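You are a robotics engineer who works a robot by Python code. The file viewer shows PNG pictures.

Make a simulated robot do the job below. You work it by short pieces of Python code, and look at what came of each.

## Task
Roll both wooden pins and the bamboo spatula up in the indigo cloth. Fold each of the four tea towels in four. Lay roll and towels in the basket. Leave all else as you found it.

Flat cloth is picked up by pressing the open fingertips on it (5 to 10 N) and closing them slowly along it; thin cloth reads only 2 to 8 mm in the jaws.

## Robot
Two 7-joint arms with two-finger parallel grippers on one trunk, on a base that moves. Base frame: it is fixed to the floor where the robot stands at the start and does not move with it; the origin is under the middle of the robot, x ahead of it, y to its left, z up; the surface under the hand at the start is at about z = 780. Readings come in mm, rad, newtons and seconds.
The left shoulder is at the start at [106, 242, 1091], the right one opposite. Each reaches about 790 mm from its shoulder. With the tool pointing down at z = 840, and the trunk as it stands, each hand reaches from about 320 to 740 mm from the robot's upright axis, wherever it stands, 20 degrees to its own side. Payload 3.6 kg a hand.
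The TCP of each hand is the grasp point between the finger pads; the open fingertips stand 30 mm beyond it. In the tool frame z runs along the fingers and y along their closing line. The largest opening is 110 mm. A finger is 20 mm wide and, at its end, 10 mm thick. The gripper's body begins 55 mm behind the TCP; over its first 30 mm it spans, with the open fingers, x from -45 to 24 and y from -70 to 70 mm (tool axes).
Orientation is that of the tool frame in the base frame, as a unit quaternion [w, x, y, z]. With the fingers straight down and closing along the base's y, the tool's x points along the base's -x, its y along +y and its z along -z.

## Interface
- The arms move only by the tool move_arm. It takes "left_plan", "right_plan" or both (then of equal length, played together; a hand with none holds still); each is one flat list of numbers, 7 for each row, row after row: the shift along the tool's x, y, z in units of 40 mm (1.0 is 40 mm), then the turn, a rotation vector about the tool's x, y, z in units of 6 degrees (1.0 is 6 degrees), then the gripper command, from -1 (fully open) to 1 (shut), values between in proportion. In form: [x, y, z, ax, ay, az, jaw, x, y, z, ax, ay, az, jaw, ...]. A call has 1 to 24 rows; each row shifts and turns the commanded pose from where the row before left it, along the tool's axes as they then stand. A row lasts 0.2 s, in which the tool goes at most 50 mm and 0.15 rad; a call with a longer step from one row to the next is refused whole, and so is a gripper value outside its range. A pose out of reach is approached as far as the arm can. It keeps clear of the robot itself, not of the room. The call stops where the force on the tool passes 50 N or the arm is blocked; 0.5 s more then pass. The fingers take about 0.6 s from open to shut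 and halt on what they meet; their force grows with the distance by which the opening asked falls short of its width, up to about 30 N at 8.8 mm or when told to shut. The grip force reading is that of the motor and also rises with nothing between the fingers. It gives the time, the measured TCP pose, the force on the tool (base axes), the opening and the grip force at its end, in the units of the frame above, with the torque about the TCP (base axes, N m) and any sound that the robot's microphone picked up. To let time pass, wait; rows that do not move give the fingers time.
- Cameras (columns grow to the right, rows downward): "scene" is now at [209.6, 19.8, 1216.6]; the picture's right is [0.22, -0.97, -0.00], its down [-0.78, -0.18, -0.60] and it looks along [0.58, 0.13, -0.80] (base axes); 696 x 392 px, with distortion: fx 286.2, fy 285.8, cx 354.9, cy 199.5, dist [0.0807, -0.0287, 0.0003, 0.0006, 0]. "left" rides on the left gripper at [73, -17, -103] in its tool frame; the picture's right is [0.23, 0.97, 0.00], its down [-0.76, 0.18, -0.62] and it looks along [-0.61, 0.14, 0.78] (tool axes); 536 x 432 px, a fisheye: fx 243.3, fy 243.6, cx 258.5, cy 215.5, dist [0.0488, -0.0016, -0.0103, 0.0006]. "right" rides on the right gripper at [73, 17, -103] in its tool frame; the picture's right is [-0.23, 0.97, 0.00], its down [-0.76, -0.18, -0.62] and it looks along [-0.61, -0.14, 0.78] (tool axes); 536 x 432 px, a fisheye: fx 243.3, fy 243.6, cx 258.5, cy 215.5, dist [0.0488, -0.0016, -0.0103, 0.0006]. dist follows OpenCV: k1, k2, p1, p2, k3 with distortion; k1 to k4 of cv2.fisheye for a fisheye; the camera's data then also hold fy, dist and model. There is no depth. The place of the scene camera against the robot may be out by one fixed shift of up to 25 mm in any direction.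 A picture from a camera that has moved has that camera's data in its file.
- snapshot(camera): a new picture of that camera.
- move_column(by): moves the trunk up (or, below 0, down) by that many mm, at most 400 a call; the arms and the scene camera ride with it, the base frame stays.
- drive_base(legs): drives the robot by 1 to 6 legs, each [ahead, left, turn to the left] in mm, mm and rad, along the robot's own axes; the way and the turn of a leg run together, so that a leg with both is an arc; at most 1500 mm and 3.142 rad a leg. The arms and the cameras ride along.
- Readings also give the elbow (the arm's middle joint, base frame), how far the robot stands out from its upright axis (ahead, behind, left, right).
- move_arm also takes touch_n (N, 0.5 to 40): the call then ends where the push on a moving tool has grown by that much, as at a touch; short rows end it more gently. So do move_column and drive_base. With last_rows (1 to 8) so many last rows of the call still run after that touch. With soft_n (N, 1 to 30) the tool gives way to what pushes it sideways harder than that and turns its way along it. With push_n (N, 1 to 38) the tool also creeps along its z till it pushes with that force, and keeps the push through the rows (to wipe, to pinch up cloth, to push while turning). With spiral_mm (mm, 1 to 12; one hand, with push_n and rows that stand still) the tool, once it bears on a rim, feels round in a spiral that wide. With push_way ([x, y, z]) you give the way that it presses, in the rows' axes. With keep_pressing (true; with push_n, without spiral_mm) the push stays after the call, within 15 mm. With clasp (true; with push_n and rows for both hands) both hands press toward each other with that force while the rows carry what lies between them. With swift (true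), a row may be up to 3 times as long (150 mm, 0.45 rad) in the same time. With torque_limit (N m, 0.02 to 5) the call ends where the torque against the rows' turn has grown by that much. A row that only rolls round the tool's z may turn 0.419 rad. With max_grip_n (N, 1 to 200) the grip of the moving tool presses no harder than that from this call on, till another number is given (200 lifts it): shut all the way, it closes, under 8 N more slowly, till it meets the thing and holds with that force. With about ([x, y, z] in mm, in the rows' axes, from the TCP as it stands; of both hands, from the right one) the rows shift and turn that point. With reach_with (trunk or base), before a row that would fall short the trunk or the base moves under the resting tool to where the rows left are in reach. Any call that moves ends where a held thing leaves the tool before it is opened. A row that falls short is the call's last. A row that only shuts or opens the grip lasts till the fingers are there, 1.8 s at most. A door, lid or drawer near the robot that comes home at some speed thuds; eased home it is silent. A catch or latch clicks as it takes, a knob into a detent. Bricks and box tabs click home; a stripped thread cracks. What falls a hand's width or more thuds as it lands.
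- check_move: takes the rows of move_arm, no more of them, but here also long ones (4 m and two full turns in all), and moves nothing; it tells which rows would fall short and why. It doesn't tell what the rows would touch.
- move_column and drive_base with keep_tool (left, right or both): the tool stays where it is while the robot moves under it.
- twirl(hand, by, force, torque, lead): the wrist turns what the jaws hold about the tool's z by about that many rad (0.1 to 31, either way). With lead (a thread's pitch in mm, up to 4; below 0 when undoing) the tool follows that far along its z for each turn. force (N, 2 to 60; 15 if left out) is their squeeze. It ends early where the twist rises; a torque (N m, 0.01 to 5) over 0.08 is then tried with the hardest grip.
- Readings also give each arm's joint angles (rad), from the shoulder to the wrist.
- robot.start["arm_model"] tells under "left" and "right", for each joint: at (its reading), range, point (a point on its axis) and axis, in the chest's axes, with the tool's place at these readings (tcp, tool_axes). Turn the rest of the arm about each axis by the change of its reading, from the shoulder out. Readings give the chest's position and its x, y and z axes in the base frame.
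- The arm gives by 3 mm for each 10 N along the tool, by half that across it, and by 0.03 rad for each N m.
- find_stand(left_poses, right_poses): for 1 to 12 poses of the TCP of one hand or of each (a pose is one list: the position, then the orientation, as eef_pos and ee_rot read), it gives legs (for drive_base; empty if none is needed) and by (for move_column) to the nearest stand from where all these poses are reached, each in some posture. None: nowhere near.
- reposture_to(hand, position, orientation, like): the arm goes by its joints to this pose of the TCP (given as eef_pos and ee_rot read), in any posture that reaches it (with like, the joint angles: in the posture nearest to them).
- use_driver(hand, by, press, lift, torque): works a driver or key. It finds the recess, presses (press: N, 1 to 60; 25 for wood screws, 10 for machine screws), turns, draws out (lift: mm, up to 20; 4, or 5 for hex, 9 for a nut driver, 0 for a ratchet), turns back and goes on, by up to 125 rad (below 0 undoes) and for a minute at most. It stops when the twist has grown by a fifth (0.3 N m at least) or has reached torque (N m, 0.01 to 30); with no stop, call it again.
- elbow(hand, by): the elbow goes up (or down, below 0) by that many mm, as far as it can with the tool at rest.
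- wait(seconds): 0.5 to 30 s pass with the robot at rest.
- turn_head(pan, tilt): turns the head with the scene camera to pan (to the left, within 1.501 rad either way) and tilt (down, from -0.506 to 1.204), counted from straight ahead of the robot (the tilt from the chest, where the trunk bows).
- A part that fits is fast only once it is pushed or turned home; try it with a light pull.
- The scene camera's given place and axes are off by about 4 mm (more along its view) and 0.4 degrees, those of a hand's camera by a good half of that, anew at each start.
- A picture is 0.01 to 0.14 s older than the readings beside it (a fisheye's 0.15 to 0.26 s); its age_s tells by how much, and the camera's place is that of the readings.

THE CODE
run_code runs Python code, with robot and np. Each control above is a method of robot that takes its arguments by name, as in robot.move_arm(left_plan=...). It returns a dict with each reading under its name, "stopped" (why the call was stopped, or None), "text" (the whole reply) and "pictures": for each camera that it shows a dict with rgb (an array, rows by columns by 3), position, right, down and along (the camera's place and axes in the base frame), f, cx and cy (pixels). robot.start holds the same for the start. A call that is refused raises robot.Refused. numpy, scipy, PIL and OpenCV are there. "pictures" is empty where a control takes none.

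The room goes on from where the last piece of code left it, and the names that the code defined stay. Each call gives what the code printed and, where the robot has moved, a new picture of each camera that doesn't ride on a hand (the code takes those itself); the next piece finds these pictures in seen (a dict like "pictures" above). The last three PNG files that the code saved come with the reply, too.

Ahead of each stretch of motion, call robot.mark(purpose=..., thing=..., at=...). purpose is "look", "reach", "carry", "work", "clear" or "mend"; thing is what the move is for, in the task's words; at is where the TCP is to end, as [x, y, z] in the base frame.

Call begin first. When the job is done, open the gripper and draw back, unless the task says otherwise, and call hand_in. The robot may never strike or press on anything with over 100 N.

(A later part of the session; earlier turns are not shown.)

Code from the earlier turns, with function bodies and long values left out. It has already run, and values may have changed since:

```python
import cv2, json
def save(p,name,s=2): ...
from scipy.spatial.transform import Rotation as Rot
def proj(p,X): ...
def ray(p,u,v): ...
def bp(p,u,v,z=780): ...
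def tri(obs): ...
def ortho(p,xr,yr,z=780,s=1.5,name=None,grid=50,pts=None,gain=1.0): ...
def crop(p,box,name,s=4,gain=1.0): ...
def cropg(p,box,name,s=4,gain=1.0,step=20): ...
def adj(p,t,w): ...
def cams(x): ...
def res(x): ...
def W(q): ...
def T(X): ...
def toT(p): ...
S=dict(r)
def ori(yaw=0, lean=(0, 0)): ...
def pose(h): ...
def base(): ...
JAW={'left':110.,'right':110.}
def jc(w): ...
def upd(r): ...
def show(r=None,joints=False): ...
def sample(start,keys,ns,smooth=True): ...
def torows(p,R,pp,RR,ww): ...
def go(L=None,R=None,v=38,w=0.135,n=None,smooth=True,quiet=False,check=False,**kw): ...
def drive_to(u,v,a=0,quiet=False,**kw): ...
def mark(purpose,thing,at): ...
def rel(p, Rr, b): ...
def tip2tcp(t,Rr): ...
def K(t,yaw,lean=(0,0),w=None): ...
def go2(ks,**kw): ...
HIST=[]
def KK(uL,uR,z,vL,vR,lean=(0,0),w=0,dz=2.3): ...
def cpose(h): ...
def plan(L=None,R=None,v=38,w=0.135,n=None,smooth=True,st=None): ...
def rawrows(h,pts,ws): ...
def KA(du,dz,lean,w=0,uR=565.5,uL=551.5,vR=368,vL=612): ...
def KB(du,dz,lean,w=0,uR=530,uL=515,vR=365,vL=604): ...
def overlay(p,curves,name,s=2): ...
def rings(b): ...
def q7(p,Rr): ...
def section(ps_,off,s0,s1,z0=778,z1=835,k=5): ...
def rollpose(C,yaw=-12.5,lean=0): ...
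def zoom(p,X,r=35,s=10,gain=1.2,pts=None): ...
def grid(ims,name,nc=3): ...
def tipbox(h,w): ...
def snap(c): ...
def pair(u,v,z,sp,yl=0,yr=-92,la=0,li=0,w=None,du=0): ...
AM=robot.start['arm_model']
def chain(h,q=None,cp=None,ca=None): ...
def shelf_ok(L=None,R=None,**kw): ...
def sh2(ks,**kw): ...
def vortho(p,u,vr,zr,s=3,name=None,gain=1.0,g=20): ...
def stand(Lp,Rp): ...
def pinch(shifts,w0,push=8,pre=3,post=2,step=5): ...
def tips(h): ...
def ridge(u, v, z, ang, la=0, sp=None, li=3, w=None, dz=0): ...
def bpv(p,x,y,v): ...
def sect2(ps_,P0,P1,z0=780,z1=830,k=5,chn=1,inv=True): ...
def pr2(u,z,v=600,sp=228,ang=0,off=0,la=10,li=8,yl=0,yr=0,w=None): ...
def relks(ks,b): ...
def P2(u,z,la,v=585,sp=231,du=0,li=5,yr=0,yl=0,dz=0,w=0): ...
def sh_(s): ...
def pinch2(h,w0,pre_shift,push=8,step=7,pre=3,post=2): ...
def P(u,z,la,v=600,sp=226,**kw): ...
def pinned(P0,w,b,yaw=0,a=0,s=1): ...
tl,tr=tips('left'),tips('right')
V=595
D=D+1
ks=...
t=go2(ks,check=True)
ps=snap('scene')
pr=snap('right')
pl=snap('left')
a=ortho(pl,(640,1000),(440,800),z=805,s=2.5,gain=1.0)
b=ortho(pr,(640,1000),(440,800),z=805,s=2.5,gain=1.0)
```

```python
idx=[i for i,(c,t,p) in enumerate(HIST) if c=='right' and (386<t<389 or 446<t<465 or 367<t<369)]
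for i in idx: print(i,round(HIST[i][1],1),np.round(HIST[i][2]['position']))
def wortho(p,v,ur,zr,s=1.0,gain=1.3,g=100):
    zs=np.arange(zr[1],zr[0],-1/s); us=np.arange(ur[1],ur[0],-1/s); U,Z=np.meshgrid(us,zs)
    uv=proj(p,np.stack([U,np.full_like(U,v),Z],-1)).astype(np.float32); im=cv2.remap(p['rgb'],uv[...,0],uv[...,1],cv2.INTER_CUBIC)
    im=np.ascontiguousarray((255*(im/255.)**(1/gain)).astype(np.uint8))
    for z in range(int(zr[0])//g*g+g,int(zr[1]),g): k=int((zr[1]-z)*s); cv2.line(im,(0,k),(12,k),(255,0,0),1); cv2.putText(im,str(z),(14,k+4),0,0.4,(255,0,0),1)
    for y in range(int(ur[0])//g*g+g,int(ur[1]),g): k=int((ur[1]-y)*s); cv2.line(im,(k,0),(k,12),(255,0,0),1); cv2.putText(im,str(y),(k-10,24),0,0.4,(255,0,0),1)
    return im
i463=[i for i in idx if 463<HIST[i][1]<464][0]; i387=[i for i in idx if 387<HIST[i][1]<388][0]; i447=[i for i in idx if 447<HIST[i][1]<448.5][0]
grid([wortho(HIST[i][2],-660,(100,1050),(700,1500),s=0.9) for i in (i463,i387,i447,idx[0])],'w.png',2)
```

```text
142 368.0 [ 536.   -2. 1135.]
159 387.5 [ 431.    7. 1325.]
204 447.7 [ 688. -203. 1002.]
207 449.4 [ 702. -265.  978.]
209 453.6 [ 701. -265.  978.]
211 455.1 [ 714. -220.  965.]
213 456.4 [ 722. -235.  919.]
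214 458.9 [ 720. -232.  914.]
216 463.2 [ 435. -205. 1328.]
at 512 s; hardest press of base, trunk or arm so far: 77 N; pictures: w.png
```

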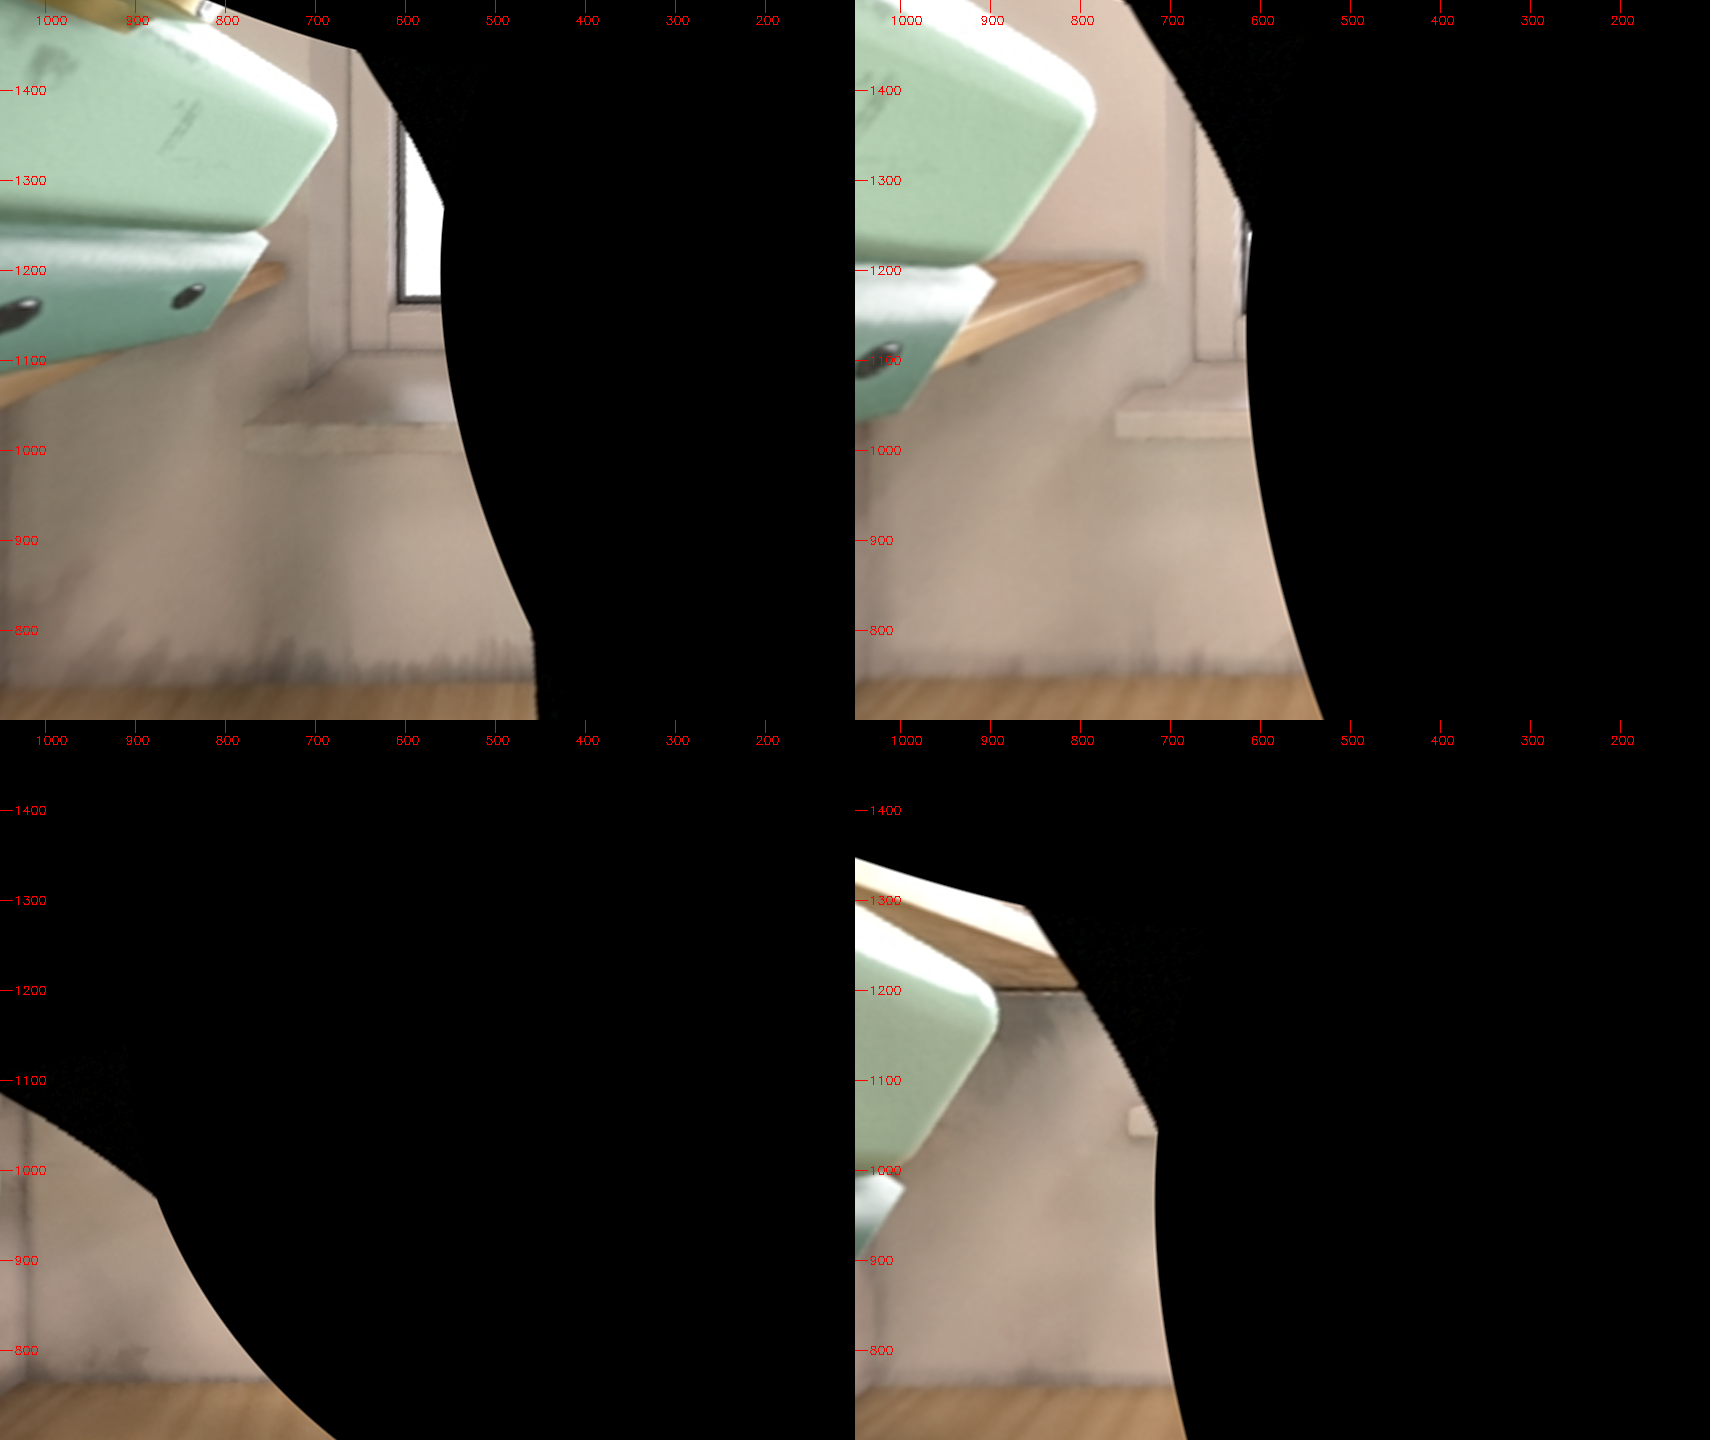

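```python
a=ortho(HIST[207][2],(760,960),(-510,-270),z=784,s=3.8,gain=1.9,grid=25); b=ortho(HIST[213][2],(760,960),(-510,-270),z=784,s=3.8,gain=1.9,grid=25)
i_s=[i for i,(c,t,p) in enumerate(HIST) if c=='scene' and 447<t<448.5][0]
c=ortho(HIST[i_s][2],(760,960),(-510,-270),z=784,s=3.8,gain=1.9,grid=25); d=ortho(HIST[216][2],(760,960),(-510,-270),z=784,s=3.8,gain=1.9,grid=25)
grid([a,b,c,d],'o.png',2)
print(S['chest position'],S['chest axes'])
```

```text
[207.0, 615.9, 1095.6] [[0.968, 0.0674, -0.2419], [-0.0695, 0.9976, 0.0], [0.2413, 0.0168, 0.9703]]
at 512 s; hardest press of base, trunk or arm so far: 77 N; pictures: o.png
```

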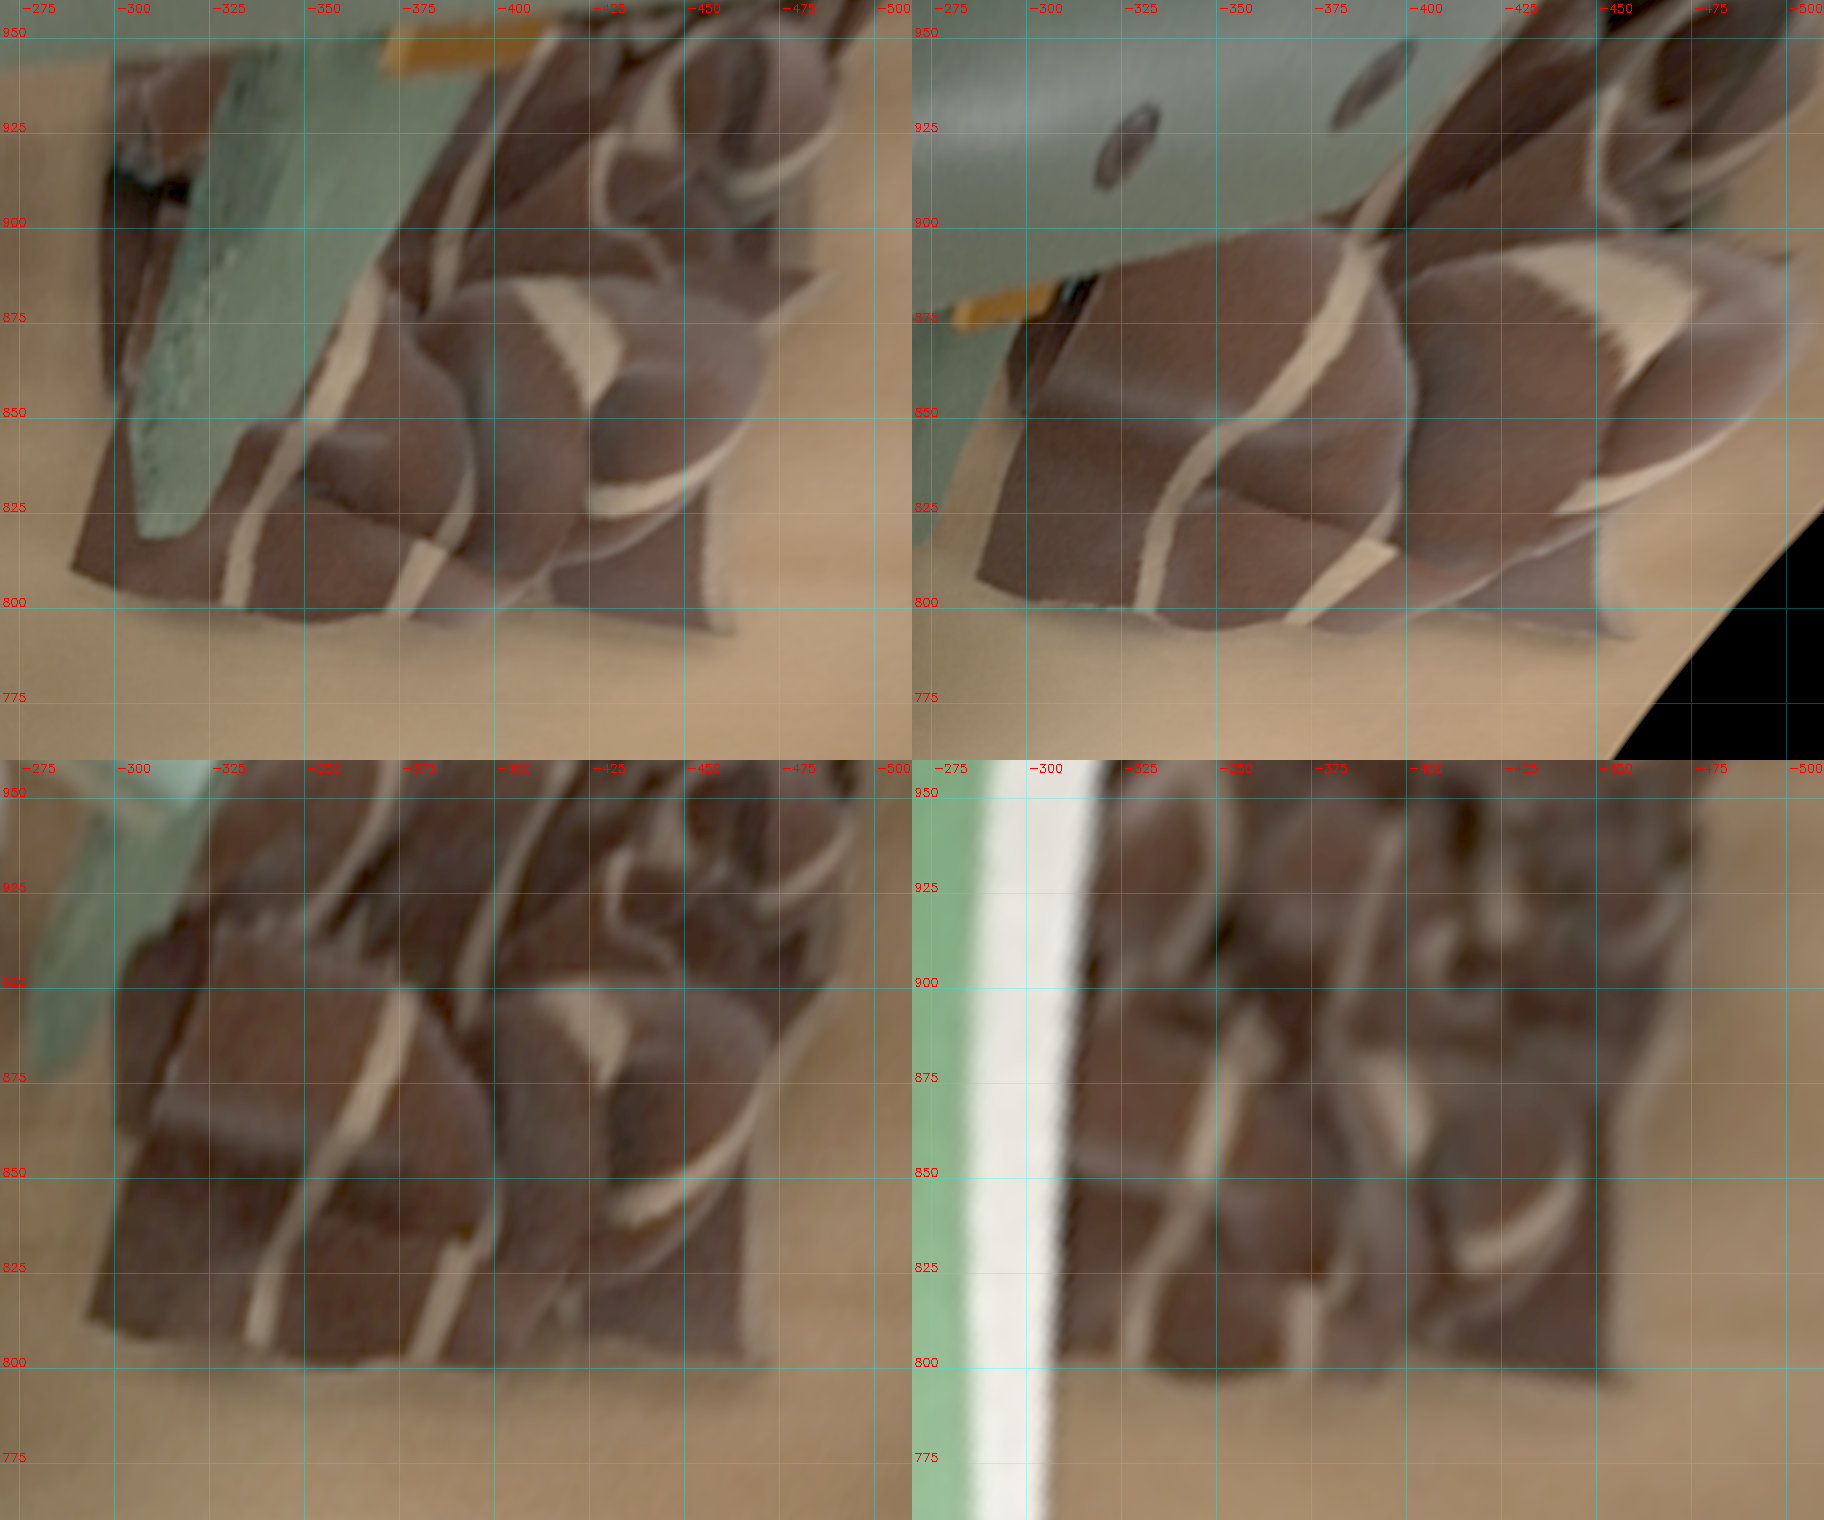

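```python
b0=base(); print(b0)
for h in ('left','right'):
    pts,ax=chain(h); print(h); print(np.round(pts-np.array([b0[0],b0[1],0]))); print(np.round(np.linalg.norm(np.diff(pts,axis=0),axis=1)), np.round(np.linalg.norm(pts[5]-pts[1]))); print(AM[h]['range'],S[h+'_joint angles'])
```

```text
[162.8 600.4   0. ]
left
[[ 108.  172. 1091.]
 [ 108.  240. 1091.]
 [ 196.  244. 1058.]
 [ 408.  230. 1000.]
 [ 498.  196. 1002.]
 [ 658.   92. 1048.]
 [ 662.   89.  993.]
 [ 671.   82.  859.]]
[ 68.  94. 220.  97. 196.  55. 135.] 571.0
[[-1.15192, 2.96706], [-0.40143, 2.56563], [-2.56563, 2.56563], [0.03491, 2.51327], [-2.86234, 2.86234], [-2.86234, 2.86234], [-3.00197, 3.00197]] [1.457, 0.04, -0.833, 0.85, 1.546, -2.128, -0.208]
right
[[ 107. -175. 1091.]
 [ 106. -243. 1091.]
 [ 199. -253. 1085.]
 [ 419. -248. 1069.]
 [ 510. -217. 1061.]
 [ 668. -101. 1047.]
 [ 671.  -98.  992.]
 [ 680.  -91.  858.]]
[ 68.  94. 220.  97. 196.  55. 135.] 580.0
[[-1.15192, 2.96706], [-0.40143, 2.56563], [-2.56563, 2.56563], [0.03491, 2.51327], [-2.86234, 2.86234], [-2.86234, 2.86234], [-3.00197, 3.00197]] [1.745, 0.106, -1.597, 0.742, -2.101, 1.691, -1.506]
at 512 s; hardest press of base, trunk or arm so far: 77 N; pictures: none, as the robot has not moved
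```

```python
def KY(t,yaw,a=0,w=None,b=0):
    Rr=Rot.from_euler('z',yaw,degrees=True)*ori(0,(a,b)); return (tip2tcp(t,Rr),Rr,w)
def armgeo(h,k,b):
    s=1 if h=='left' else -1; c,sn=np.cos(b[2]),np.sin(b[2])
    sh=np.array([b[0]+107*c-s*242*sn,b[1]+107*sn+s*242*c,1091]); wr=k[0]-k[1].apply([0,0,188]); d=np.linalg.norm(wr-sh)
    l1,l2=314,290; x=(d*d+l1*l1-l2*l2)/(2*d); off=np.sqrt(max(l1*l1-x*x,0)); e=(wr-sh)/d; c0=sh+x*e
    n=np.array([-e[1],e[0],0]); n=s*n/np.linalg.norm(n); el=c0+off*n
    return round(d),np.round(el),round(el[1]+s*75)
res=[]
for ub in (150,160,170):
  for vb in range(-160,-20,10):
    for th in np.arange(-0.5,0.01,0.05):
        b=(ub,vb,th); best=None
        dl=armgeo('left',KY((809,-310,786),-13,12),b)[0]
        for a in (0,4,8,12):
            dr,el,sv=armgeo('right',KY((800,-439,783),-7,a),b)
            if dr<=590: best=(a,dr,sv); break
        if best and dl<=592: res.append((best[2],ub,vb,round(th,2),dl,best))
res.sort(reverse=True); print(*res[:15],sep='\n')
```

```text
(-541, 160, -100, np.float64(-0.35), 582, (12, 589, -541))
(-545, 170, -80, np.float64(-0.35), 588, (12, 582, -545))
(-545, 160, -110, np.float64(-0.3), 588, (8, 590, -545))
(-548, 170, -120, np.float64(-0.4), 548, (12, 590, -548))
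(-548, 160, -110, np.float64(-0.35), 575, (12, 588, -548))
(-552, 170, -90, np.float64(-0.35), 581, (12, 581, -552))
(-552, 160, -120, np.float64(-0.3), 582, (8, 589, -552))
(-555, 170, -130, np.float64(-0.4), 542, (12, 590, -555))
(-555, 160, -120, np.float64(-0.35), 568, (12, 587, -555))
(-555, 160, -130, np.float64(-0.25), 588, (4, 590, -555))
(-557, 170, -100, np.float64(-0.3), 588, (8, 581, -557))
(-559, 170, -140, np.float64(-0.35), 548, (8, 590, -559))
(-559, 160, -130, np.float64(-0.3), 575, (8, 588, -559))
(-560, 170, -100, np.float64(-0.35), 575, (12, 580, -560))
(-560, 150, -120, np.float64(-0.3), 589, (12, 584, -560))
at 512 s; hardest press of base, trunk or arm so far: 77 N; pictures: none, as the robot has not moved
```

```python
mark('clear','green tea towel',(790,380,910))
ks=[ridge(843,V,828,-87,4,sp=D,w=22,dz=2),ridge(853,V,840,-87,4,sp=D,w=22,dz=1),ridge(853,V,864,-87,6,sp=D,w=24),ridge(822,V-10,886,-68,9,sp=D+36,w=28),
    (K((775,V+105,892),-25,(9,0),w=34),K((800,V-170,886),-28,(7,0),w=20)),(K((755,V+135,885),0,(8,0),w=34),K((800,V-225,872),-12,(4,0),w=16))]
nn=[3,1,1,None,None,None]
print(sh2(ks)); t=go2(ks,check=True,n=nn)
assert 'every row is in reach' in t
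r=go2(ks,v=30,n=nn)
ps=snap('scene'); pr=snap('right'); pl=snap('left')
save(ps,'s.png',2)
a=ortho(pl,(660,980),(460,780),z=810,s=2.8,gain=1.0);b=ortho(pr,(660,980),(460,780),z=810,s=2.8,gain=1.0)
grid([a,b],'o2.png',2)
print(S['stands out'],np.round(T(np.array(S['right_elbow']))-[base()[0],base()[1],0]))
```

```text
49
18 rows: every row is in reach
  | left joints allow a turn about the tool's z of: [5.061, -1.396]
  | right joints allow a turn about the tool's z of: [6.109, -0.175]
  | hardest press of base, trunk or arm so far: 77 N
  | stops so far: 2, the hardest at 63 N
left p [750.2 730.3 915.6] z [0.14, -0.0, -0.99] yaw -0 F [-0.3  0.2 -0.2] w 32.8 g 0.1 
right p [798.  369.6 902. ] z [0.07, 0.0, -1.0] yaw -12 F [2.8 1.  1.4] w 15.6 g 0.1 
t 515.9 base 163 600 0.001
[680.0, 300.0, 430.0, 460.0] [ 381. -392. 1117.]
at 516 s; hardest press of base, trunk or arm so far: 77 N; pictures: scene, s.png, o2.png
```

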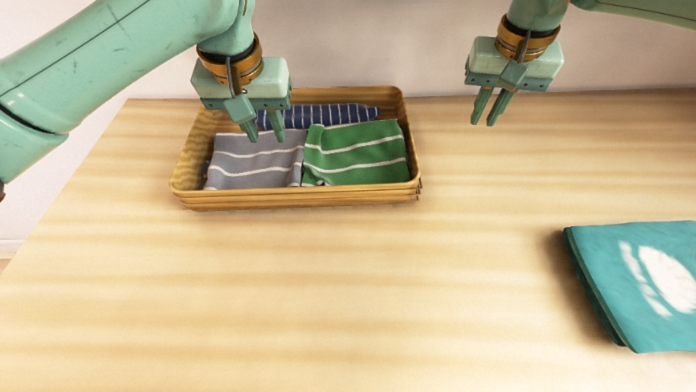

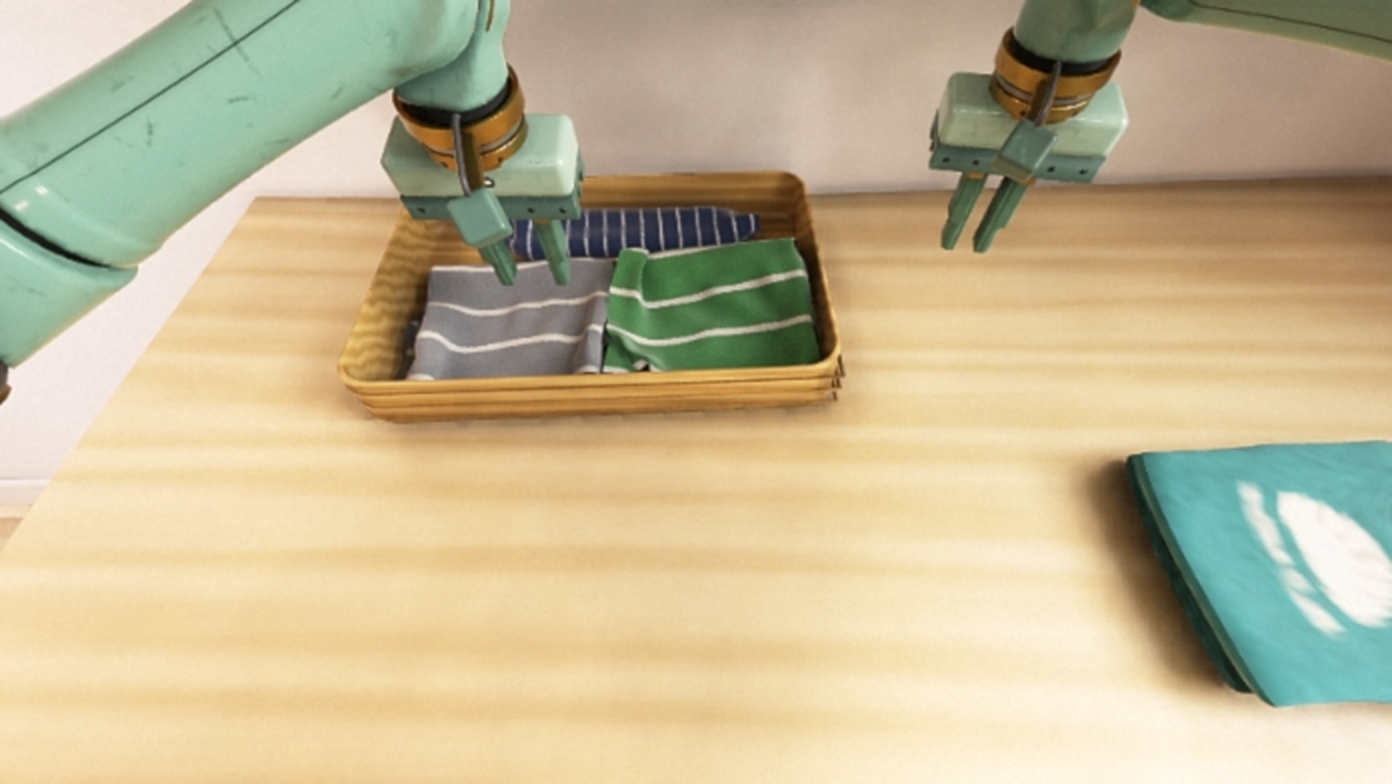

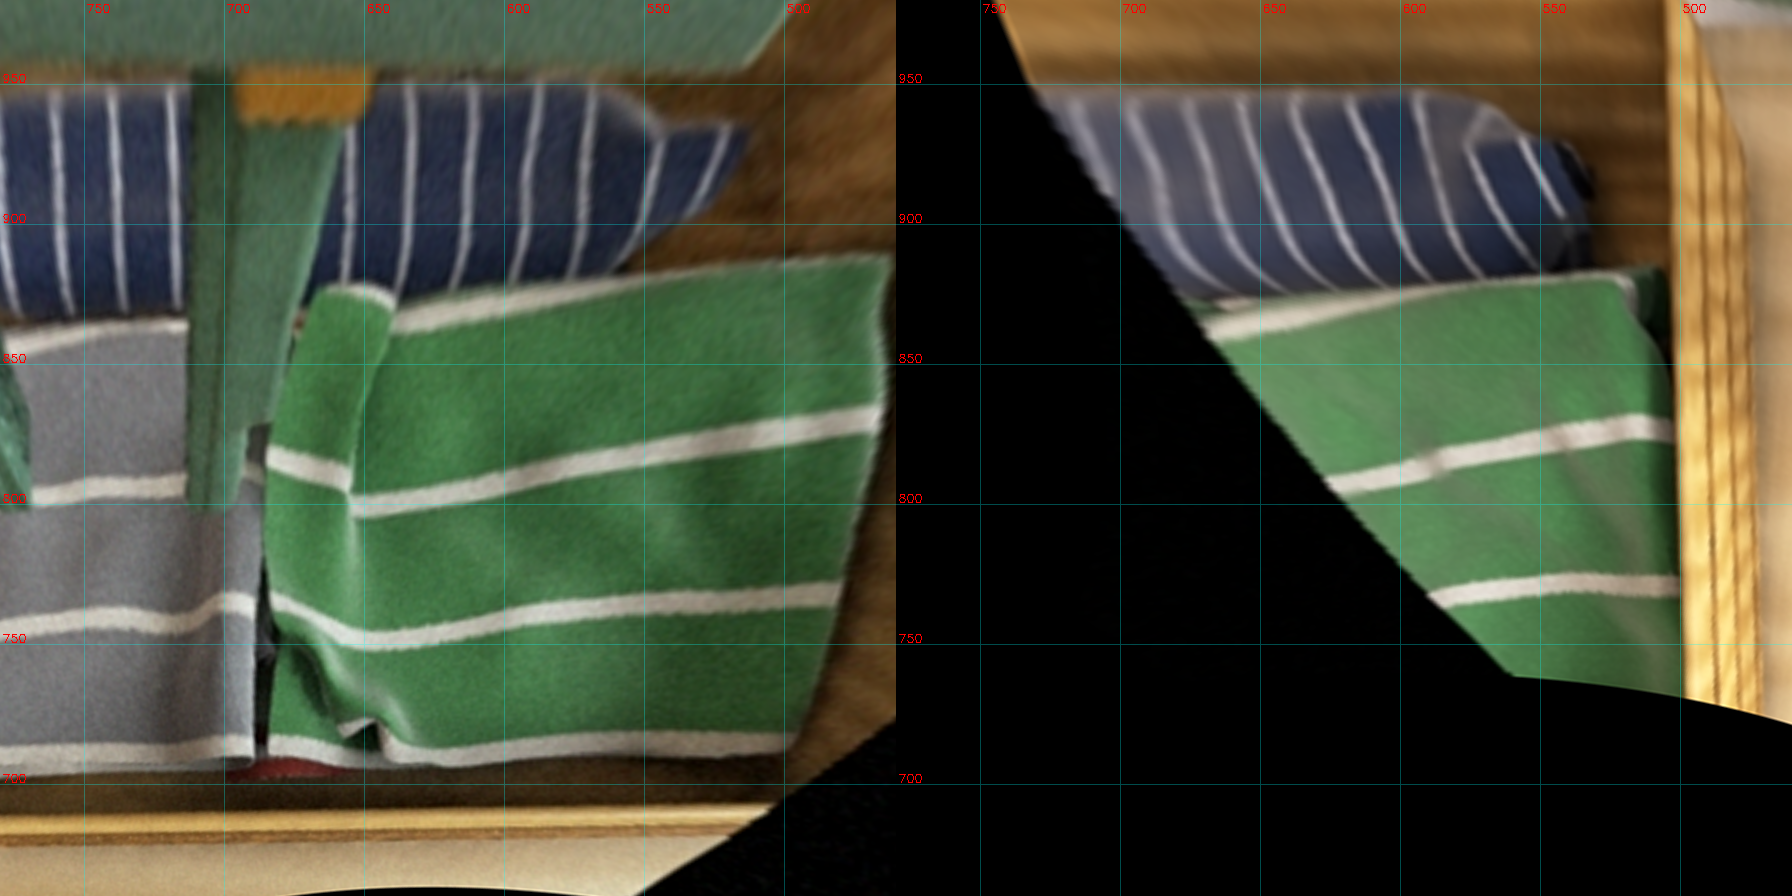

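```python
mark('reach','brown tea towel',(815,-312,815))
r=drive_to(162,-66,0)
ps=snap('scene'); pr=snap('right')
b=ortho(pr,(760,960),(-490,-230),z=784,s=5,gain=1.9,grid=25,name='o.png')
print(tips('right'),S['stands out'])
```

```text
| hardest press of base, trunk or arm so far: 77 N
  | stops so far: 2, the hardest at 63 N
left p [747.2  74.2 915.9] z [0.14, 0.0, -0.99] yaw -0 F [-0.3  0.2 -0.5] w 32.8 g 0.0 
right p [ 794.8 -286.   901.8] z [0.07, 0.0, -1.0] yaw -12 F [2.8 0.9 1.1] w 15.6 g 0.1 
t 519.6 base 159 -56 0.000
[ 796.9 -286.   871.9] [680.0, 300.0, 430.0, 460.0]
at 520 s; hardest press of base, trunk or arm so far: 77 N; pictures: scene, o.png
```

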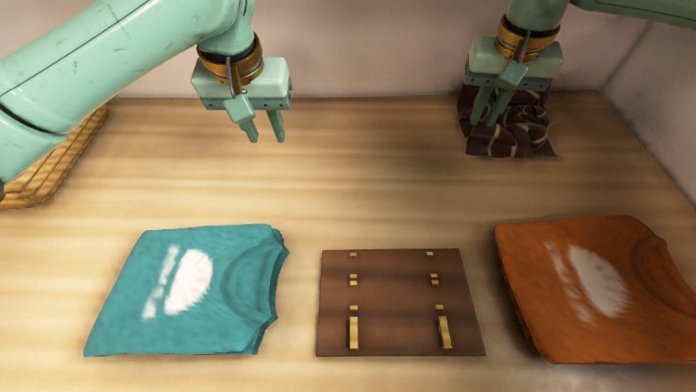

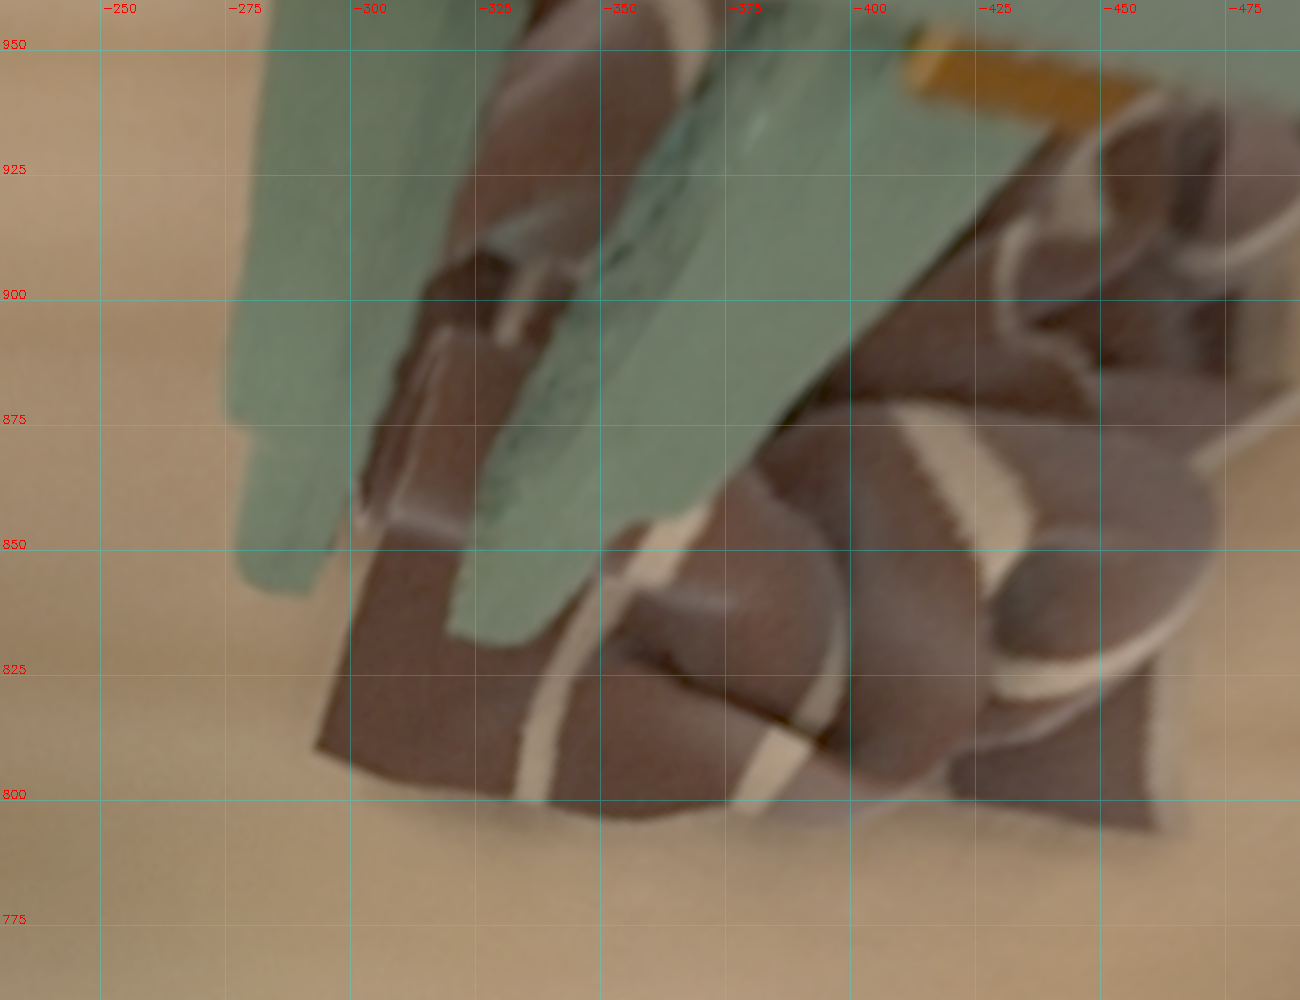

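```python
def slide(h,keys,push):
    p0,R0c=cpose(h); t0=tips(h); Ps=[];Rs=[];ws=[]
    for du,dv,yaw,w in keys:
        Rr=ori(yaw); Ps.append(tip2tcp(t0+[du,dv,0],Rr)); Rs.append(Rr); ws.append(w)
    r=upd(robot.move_arm(**{h+'_plan':torows(p0,R0c,np.array(Ps),Rot.concatenate(Rs),ws).ravel().tolist()},push_n=push)); JAW[h]=float(ws[-1]); show(r); return r
r=go(R=[K((808,-312,815),-12,(1,0),w=16),K((812,-316,784.5),-12,(0,0),w=16)],v=26,quiet=True)
mark('work','brown tea towel',(790,-80,812))
r=slide('right',[(0,0,-12,16)]*3+[(-1,8,-12,16),(-4,26,-11,16),(-8,52,-10,16),(-11,80,-9,16),(-14,108,-8,16),(-16,130,-7,16)],4)
ps=snap('scene'); pr=snap('right')
a=ortho(ps,(720,1020),(-500,-100),z=784,s=2.3,gain=1.9,grid=50);b=ortho(pr,(720,1020),(-500,-100),z=784,s=2.3,gain=1.9,grid=50)
grid([a,b],'o.png',2); print(S['stands out'])
```

```text
| right joints allow a turn about the tool's z of: [5.934, -0.175]
  | hardest press of base, trunk or arm so far: 77 N
  | stops so far: 2, the hardest at 63 N
left p [746.9  75.  915.7] z [0.14, 0.0, -0.99] yaw -0 F [-0.3  0.4 -0.2] w 32.8 g 0.1 
right p [ 796.  -184.4  811.8] z [0.0, -0.0, -1.0] yaw -7 F [3.2 0.2 4.9] w 15.6 g 0.1 
t 523.2 base 159 -56 0.000
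[680.0, 300.0, 430.0, 380.0]
at 523 s; hardest press of base, trunk or arm so far: 77 N; pictures: scene, o.png
```

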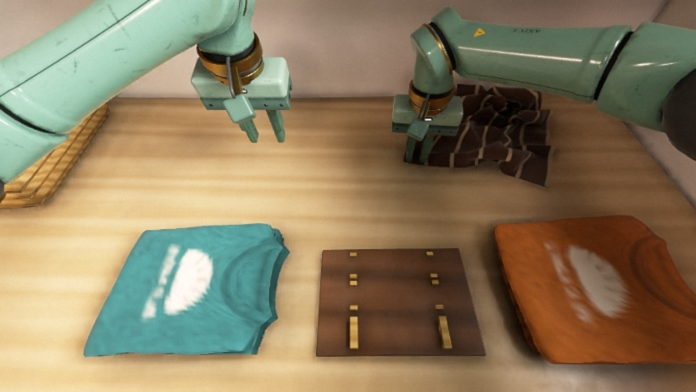

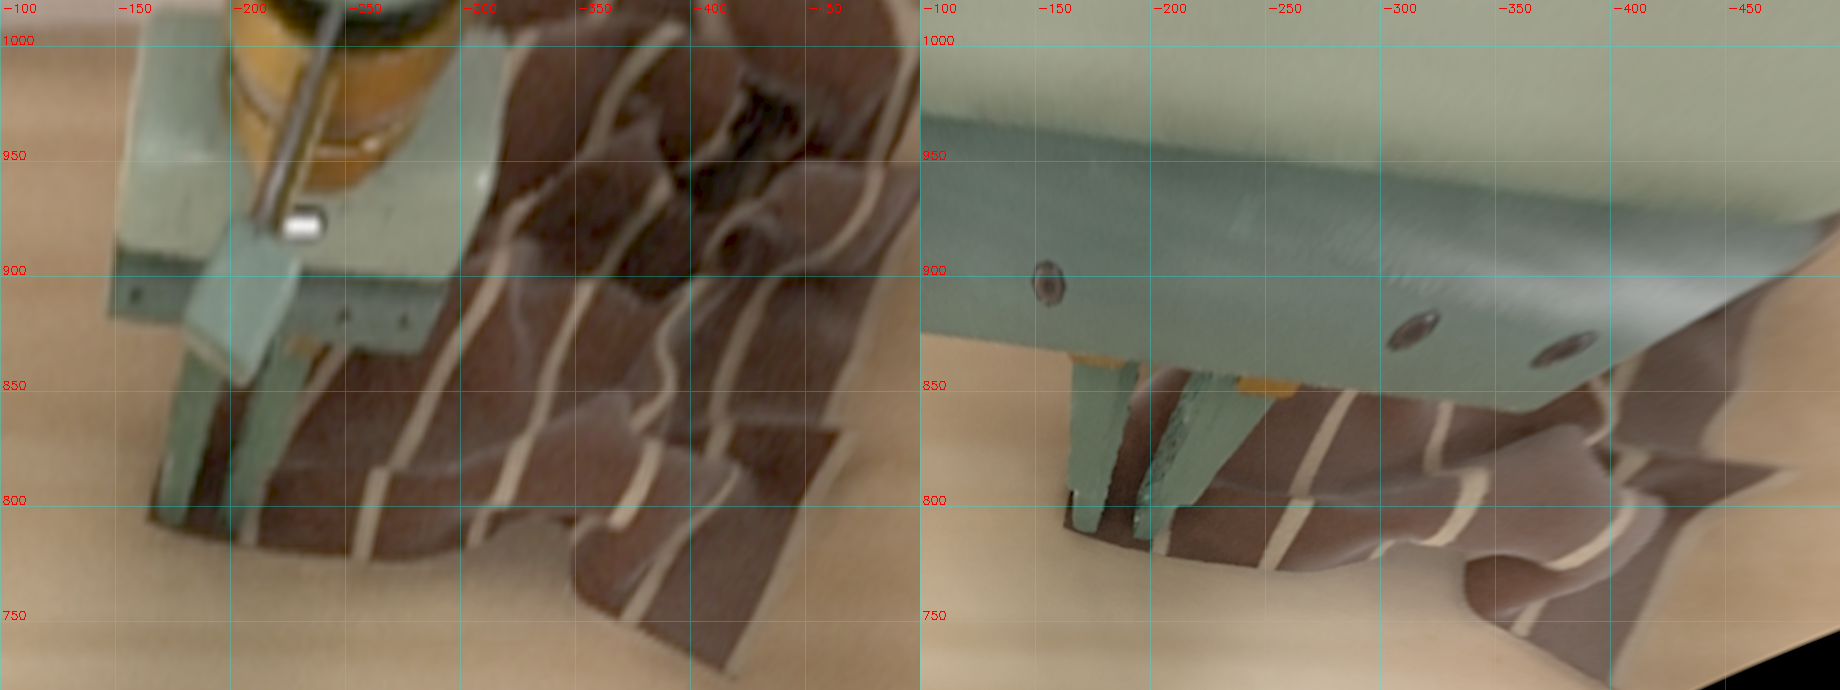

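```python
r=slide('right',[(0,10,-7,16),(1,32,-7,16),(2,60,-7,16),(3,88,-7,16),(4,114,-7,16),(5,134,-7,16),(5,144,-7,16)],4)
ps=snap('scene'); pr=snap('right'); pl=snap('left')
a=ortho(ps,(680,980),(-400,0),z=784,s=2.3,gain=1.9,grid=50);b=ortho(pl,(680,980),(-400,0),z=784,s=2.3,gain=1.9,grid=50)
c=ortho(pr,(680,980),(-400,0),z=784,s=2.3,gain=1.9,grid=50)
grid([a,b,c],'o.png',2); print(S['stands out'])
```

```text
| right joints allow a turn about the tool's z of: [5.934, -0.175]
  | hardest press of base, trunk or arm so far: 77 N
  | stops so far: 2, the hardest at 63 N
left p [746.8  75.5 915.7] z [0.14, 0.0, -0.99] yaw -0 F [-0.4  0.5 -0.4] w 32.8 g 0.1 
right p [801.2 -40.  811.6] z [-0.01, -0.0, -1.0] yaw -7 F [2.8 0.6 3. ] w 15.6 g 0.0 
t 525.3 base 159 -56 0.000
[690.0, 300.0, 430.0, 310.0]
at 525 s; hardest press of base, trunk or arm so far: 77 N; pictures: scene, o.png
```

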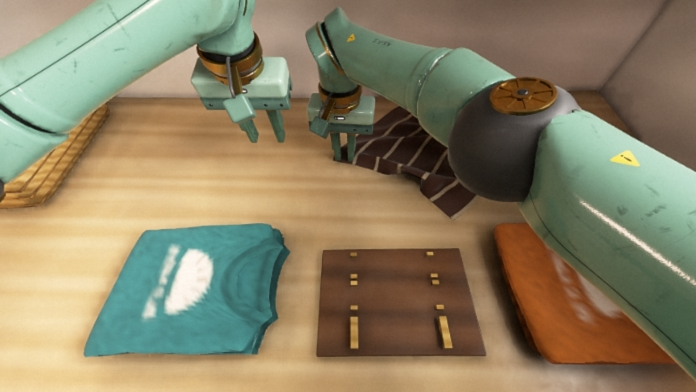

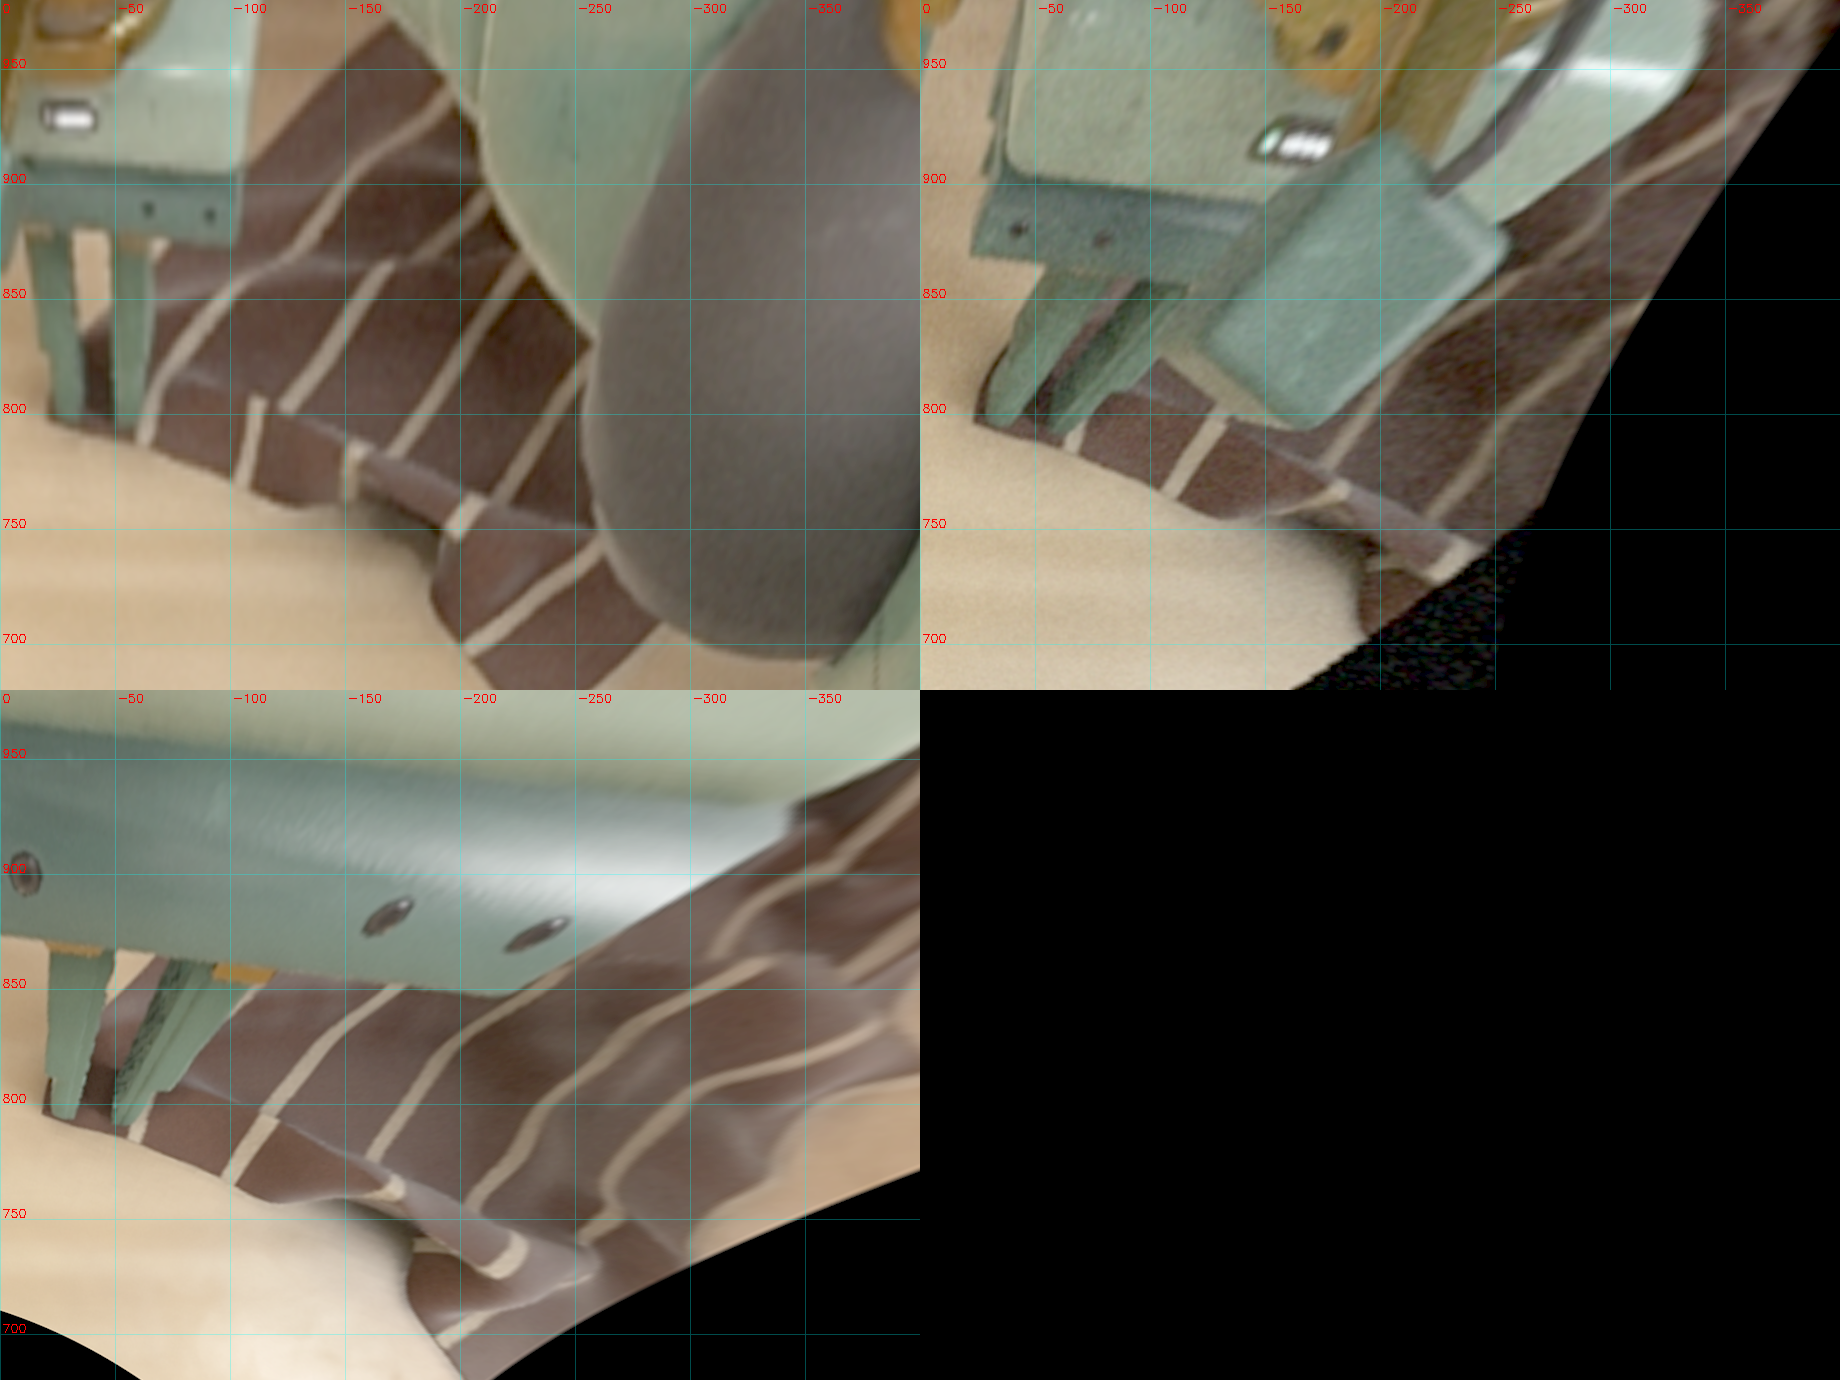

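```python
print(np.round(bp(ps,451,217,z=784)),np.round(bp(ps,432,200,z=784)),np.round(bp(ps,476,194,z=784)))
mark('reach','brown tea towel',(795,-40,818))
R=[K((799,-44,815),-8,(0,0),w=24),K((745,-140,845),-24,(0,0),w=34),KY((680,-225,830),-40,0,w=34),KY((680,-226,803),-42,0,w=34)]
L=[K((752,74,884),0,(8,0),w=34),K((765,50,868),-4,(7,0),w=34),KY((790,-30,828),-13,5,w=34),KY((794,-39,803),-15,4,w=34)]
print([armgeo('right',k,base()) for k in R],[armgeo('left',k,base())[0] for k in L])
t=go(L=L,R=R,check=True)
assert 'every row is in reach' in t
r=go(L=L,R=R,v=32)
ps=snap('scene'); pr=snap('right'); pl=snap('left')
a=ortho(pl,(740,880),(-110,30),z=784,s=6,gain=1.9,grid=10);b=ortho(pr,(630,770),(-300,-160),z=784,s=6,gain=1.9,grid=10)
grid([a,b],'o.png',2); print(S['stands out'])
```

```text
[ 660. -232.  784.] [ 697. -206.  784.] [ 710. -287.  784.]
[(594, array([ 567., -216., 1061.]), -291), (505, array([ 570., -371., 1076.]), -446), (423, array([ 527., -470., 1068.]), -545), (426, array([ 526., -469., 1053.]), -544)] [470, 492, 550, 564]
9 rows: every row is in reach
  | left joints allow a turn about the tool's z of: [4.189, -1.745]
  | right joints allow a turn about the tool's z of: [5.236, -1.222]
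  | hardest press of base, trunk or arm so far: 77 N
  | stops so far: 2, the hardest at 63 N
left p [791.6 -38.6 832.6] z [0.06, -0.02, -1.0] yaw -15 F [-0.5  0.1 -0.3] w 32.8 g 0.0 
right p [ 679.9 -226.9  832.6] z [0.0, 0.0, -1.0] yaw -42 F [1.3 0.9 0.4] w 34.6 g 0.2 
t 528.1 base 159 -56 0.000
[670.0, 300.0, 310.0, 480.0]
at 528 s; hardest press of base, trunk or arm so far: 77 N; pictures: scene, o.png
```

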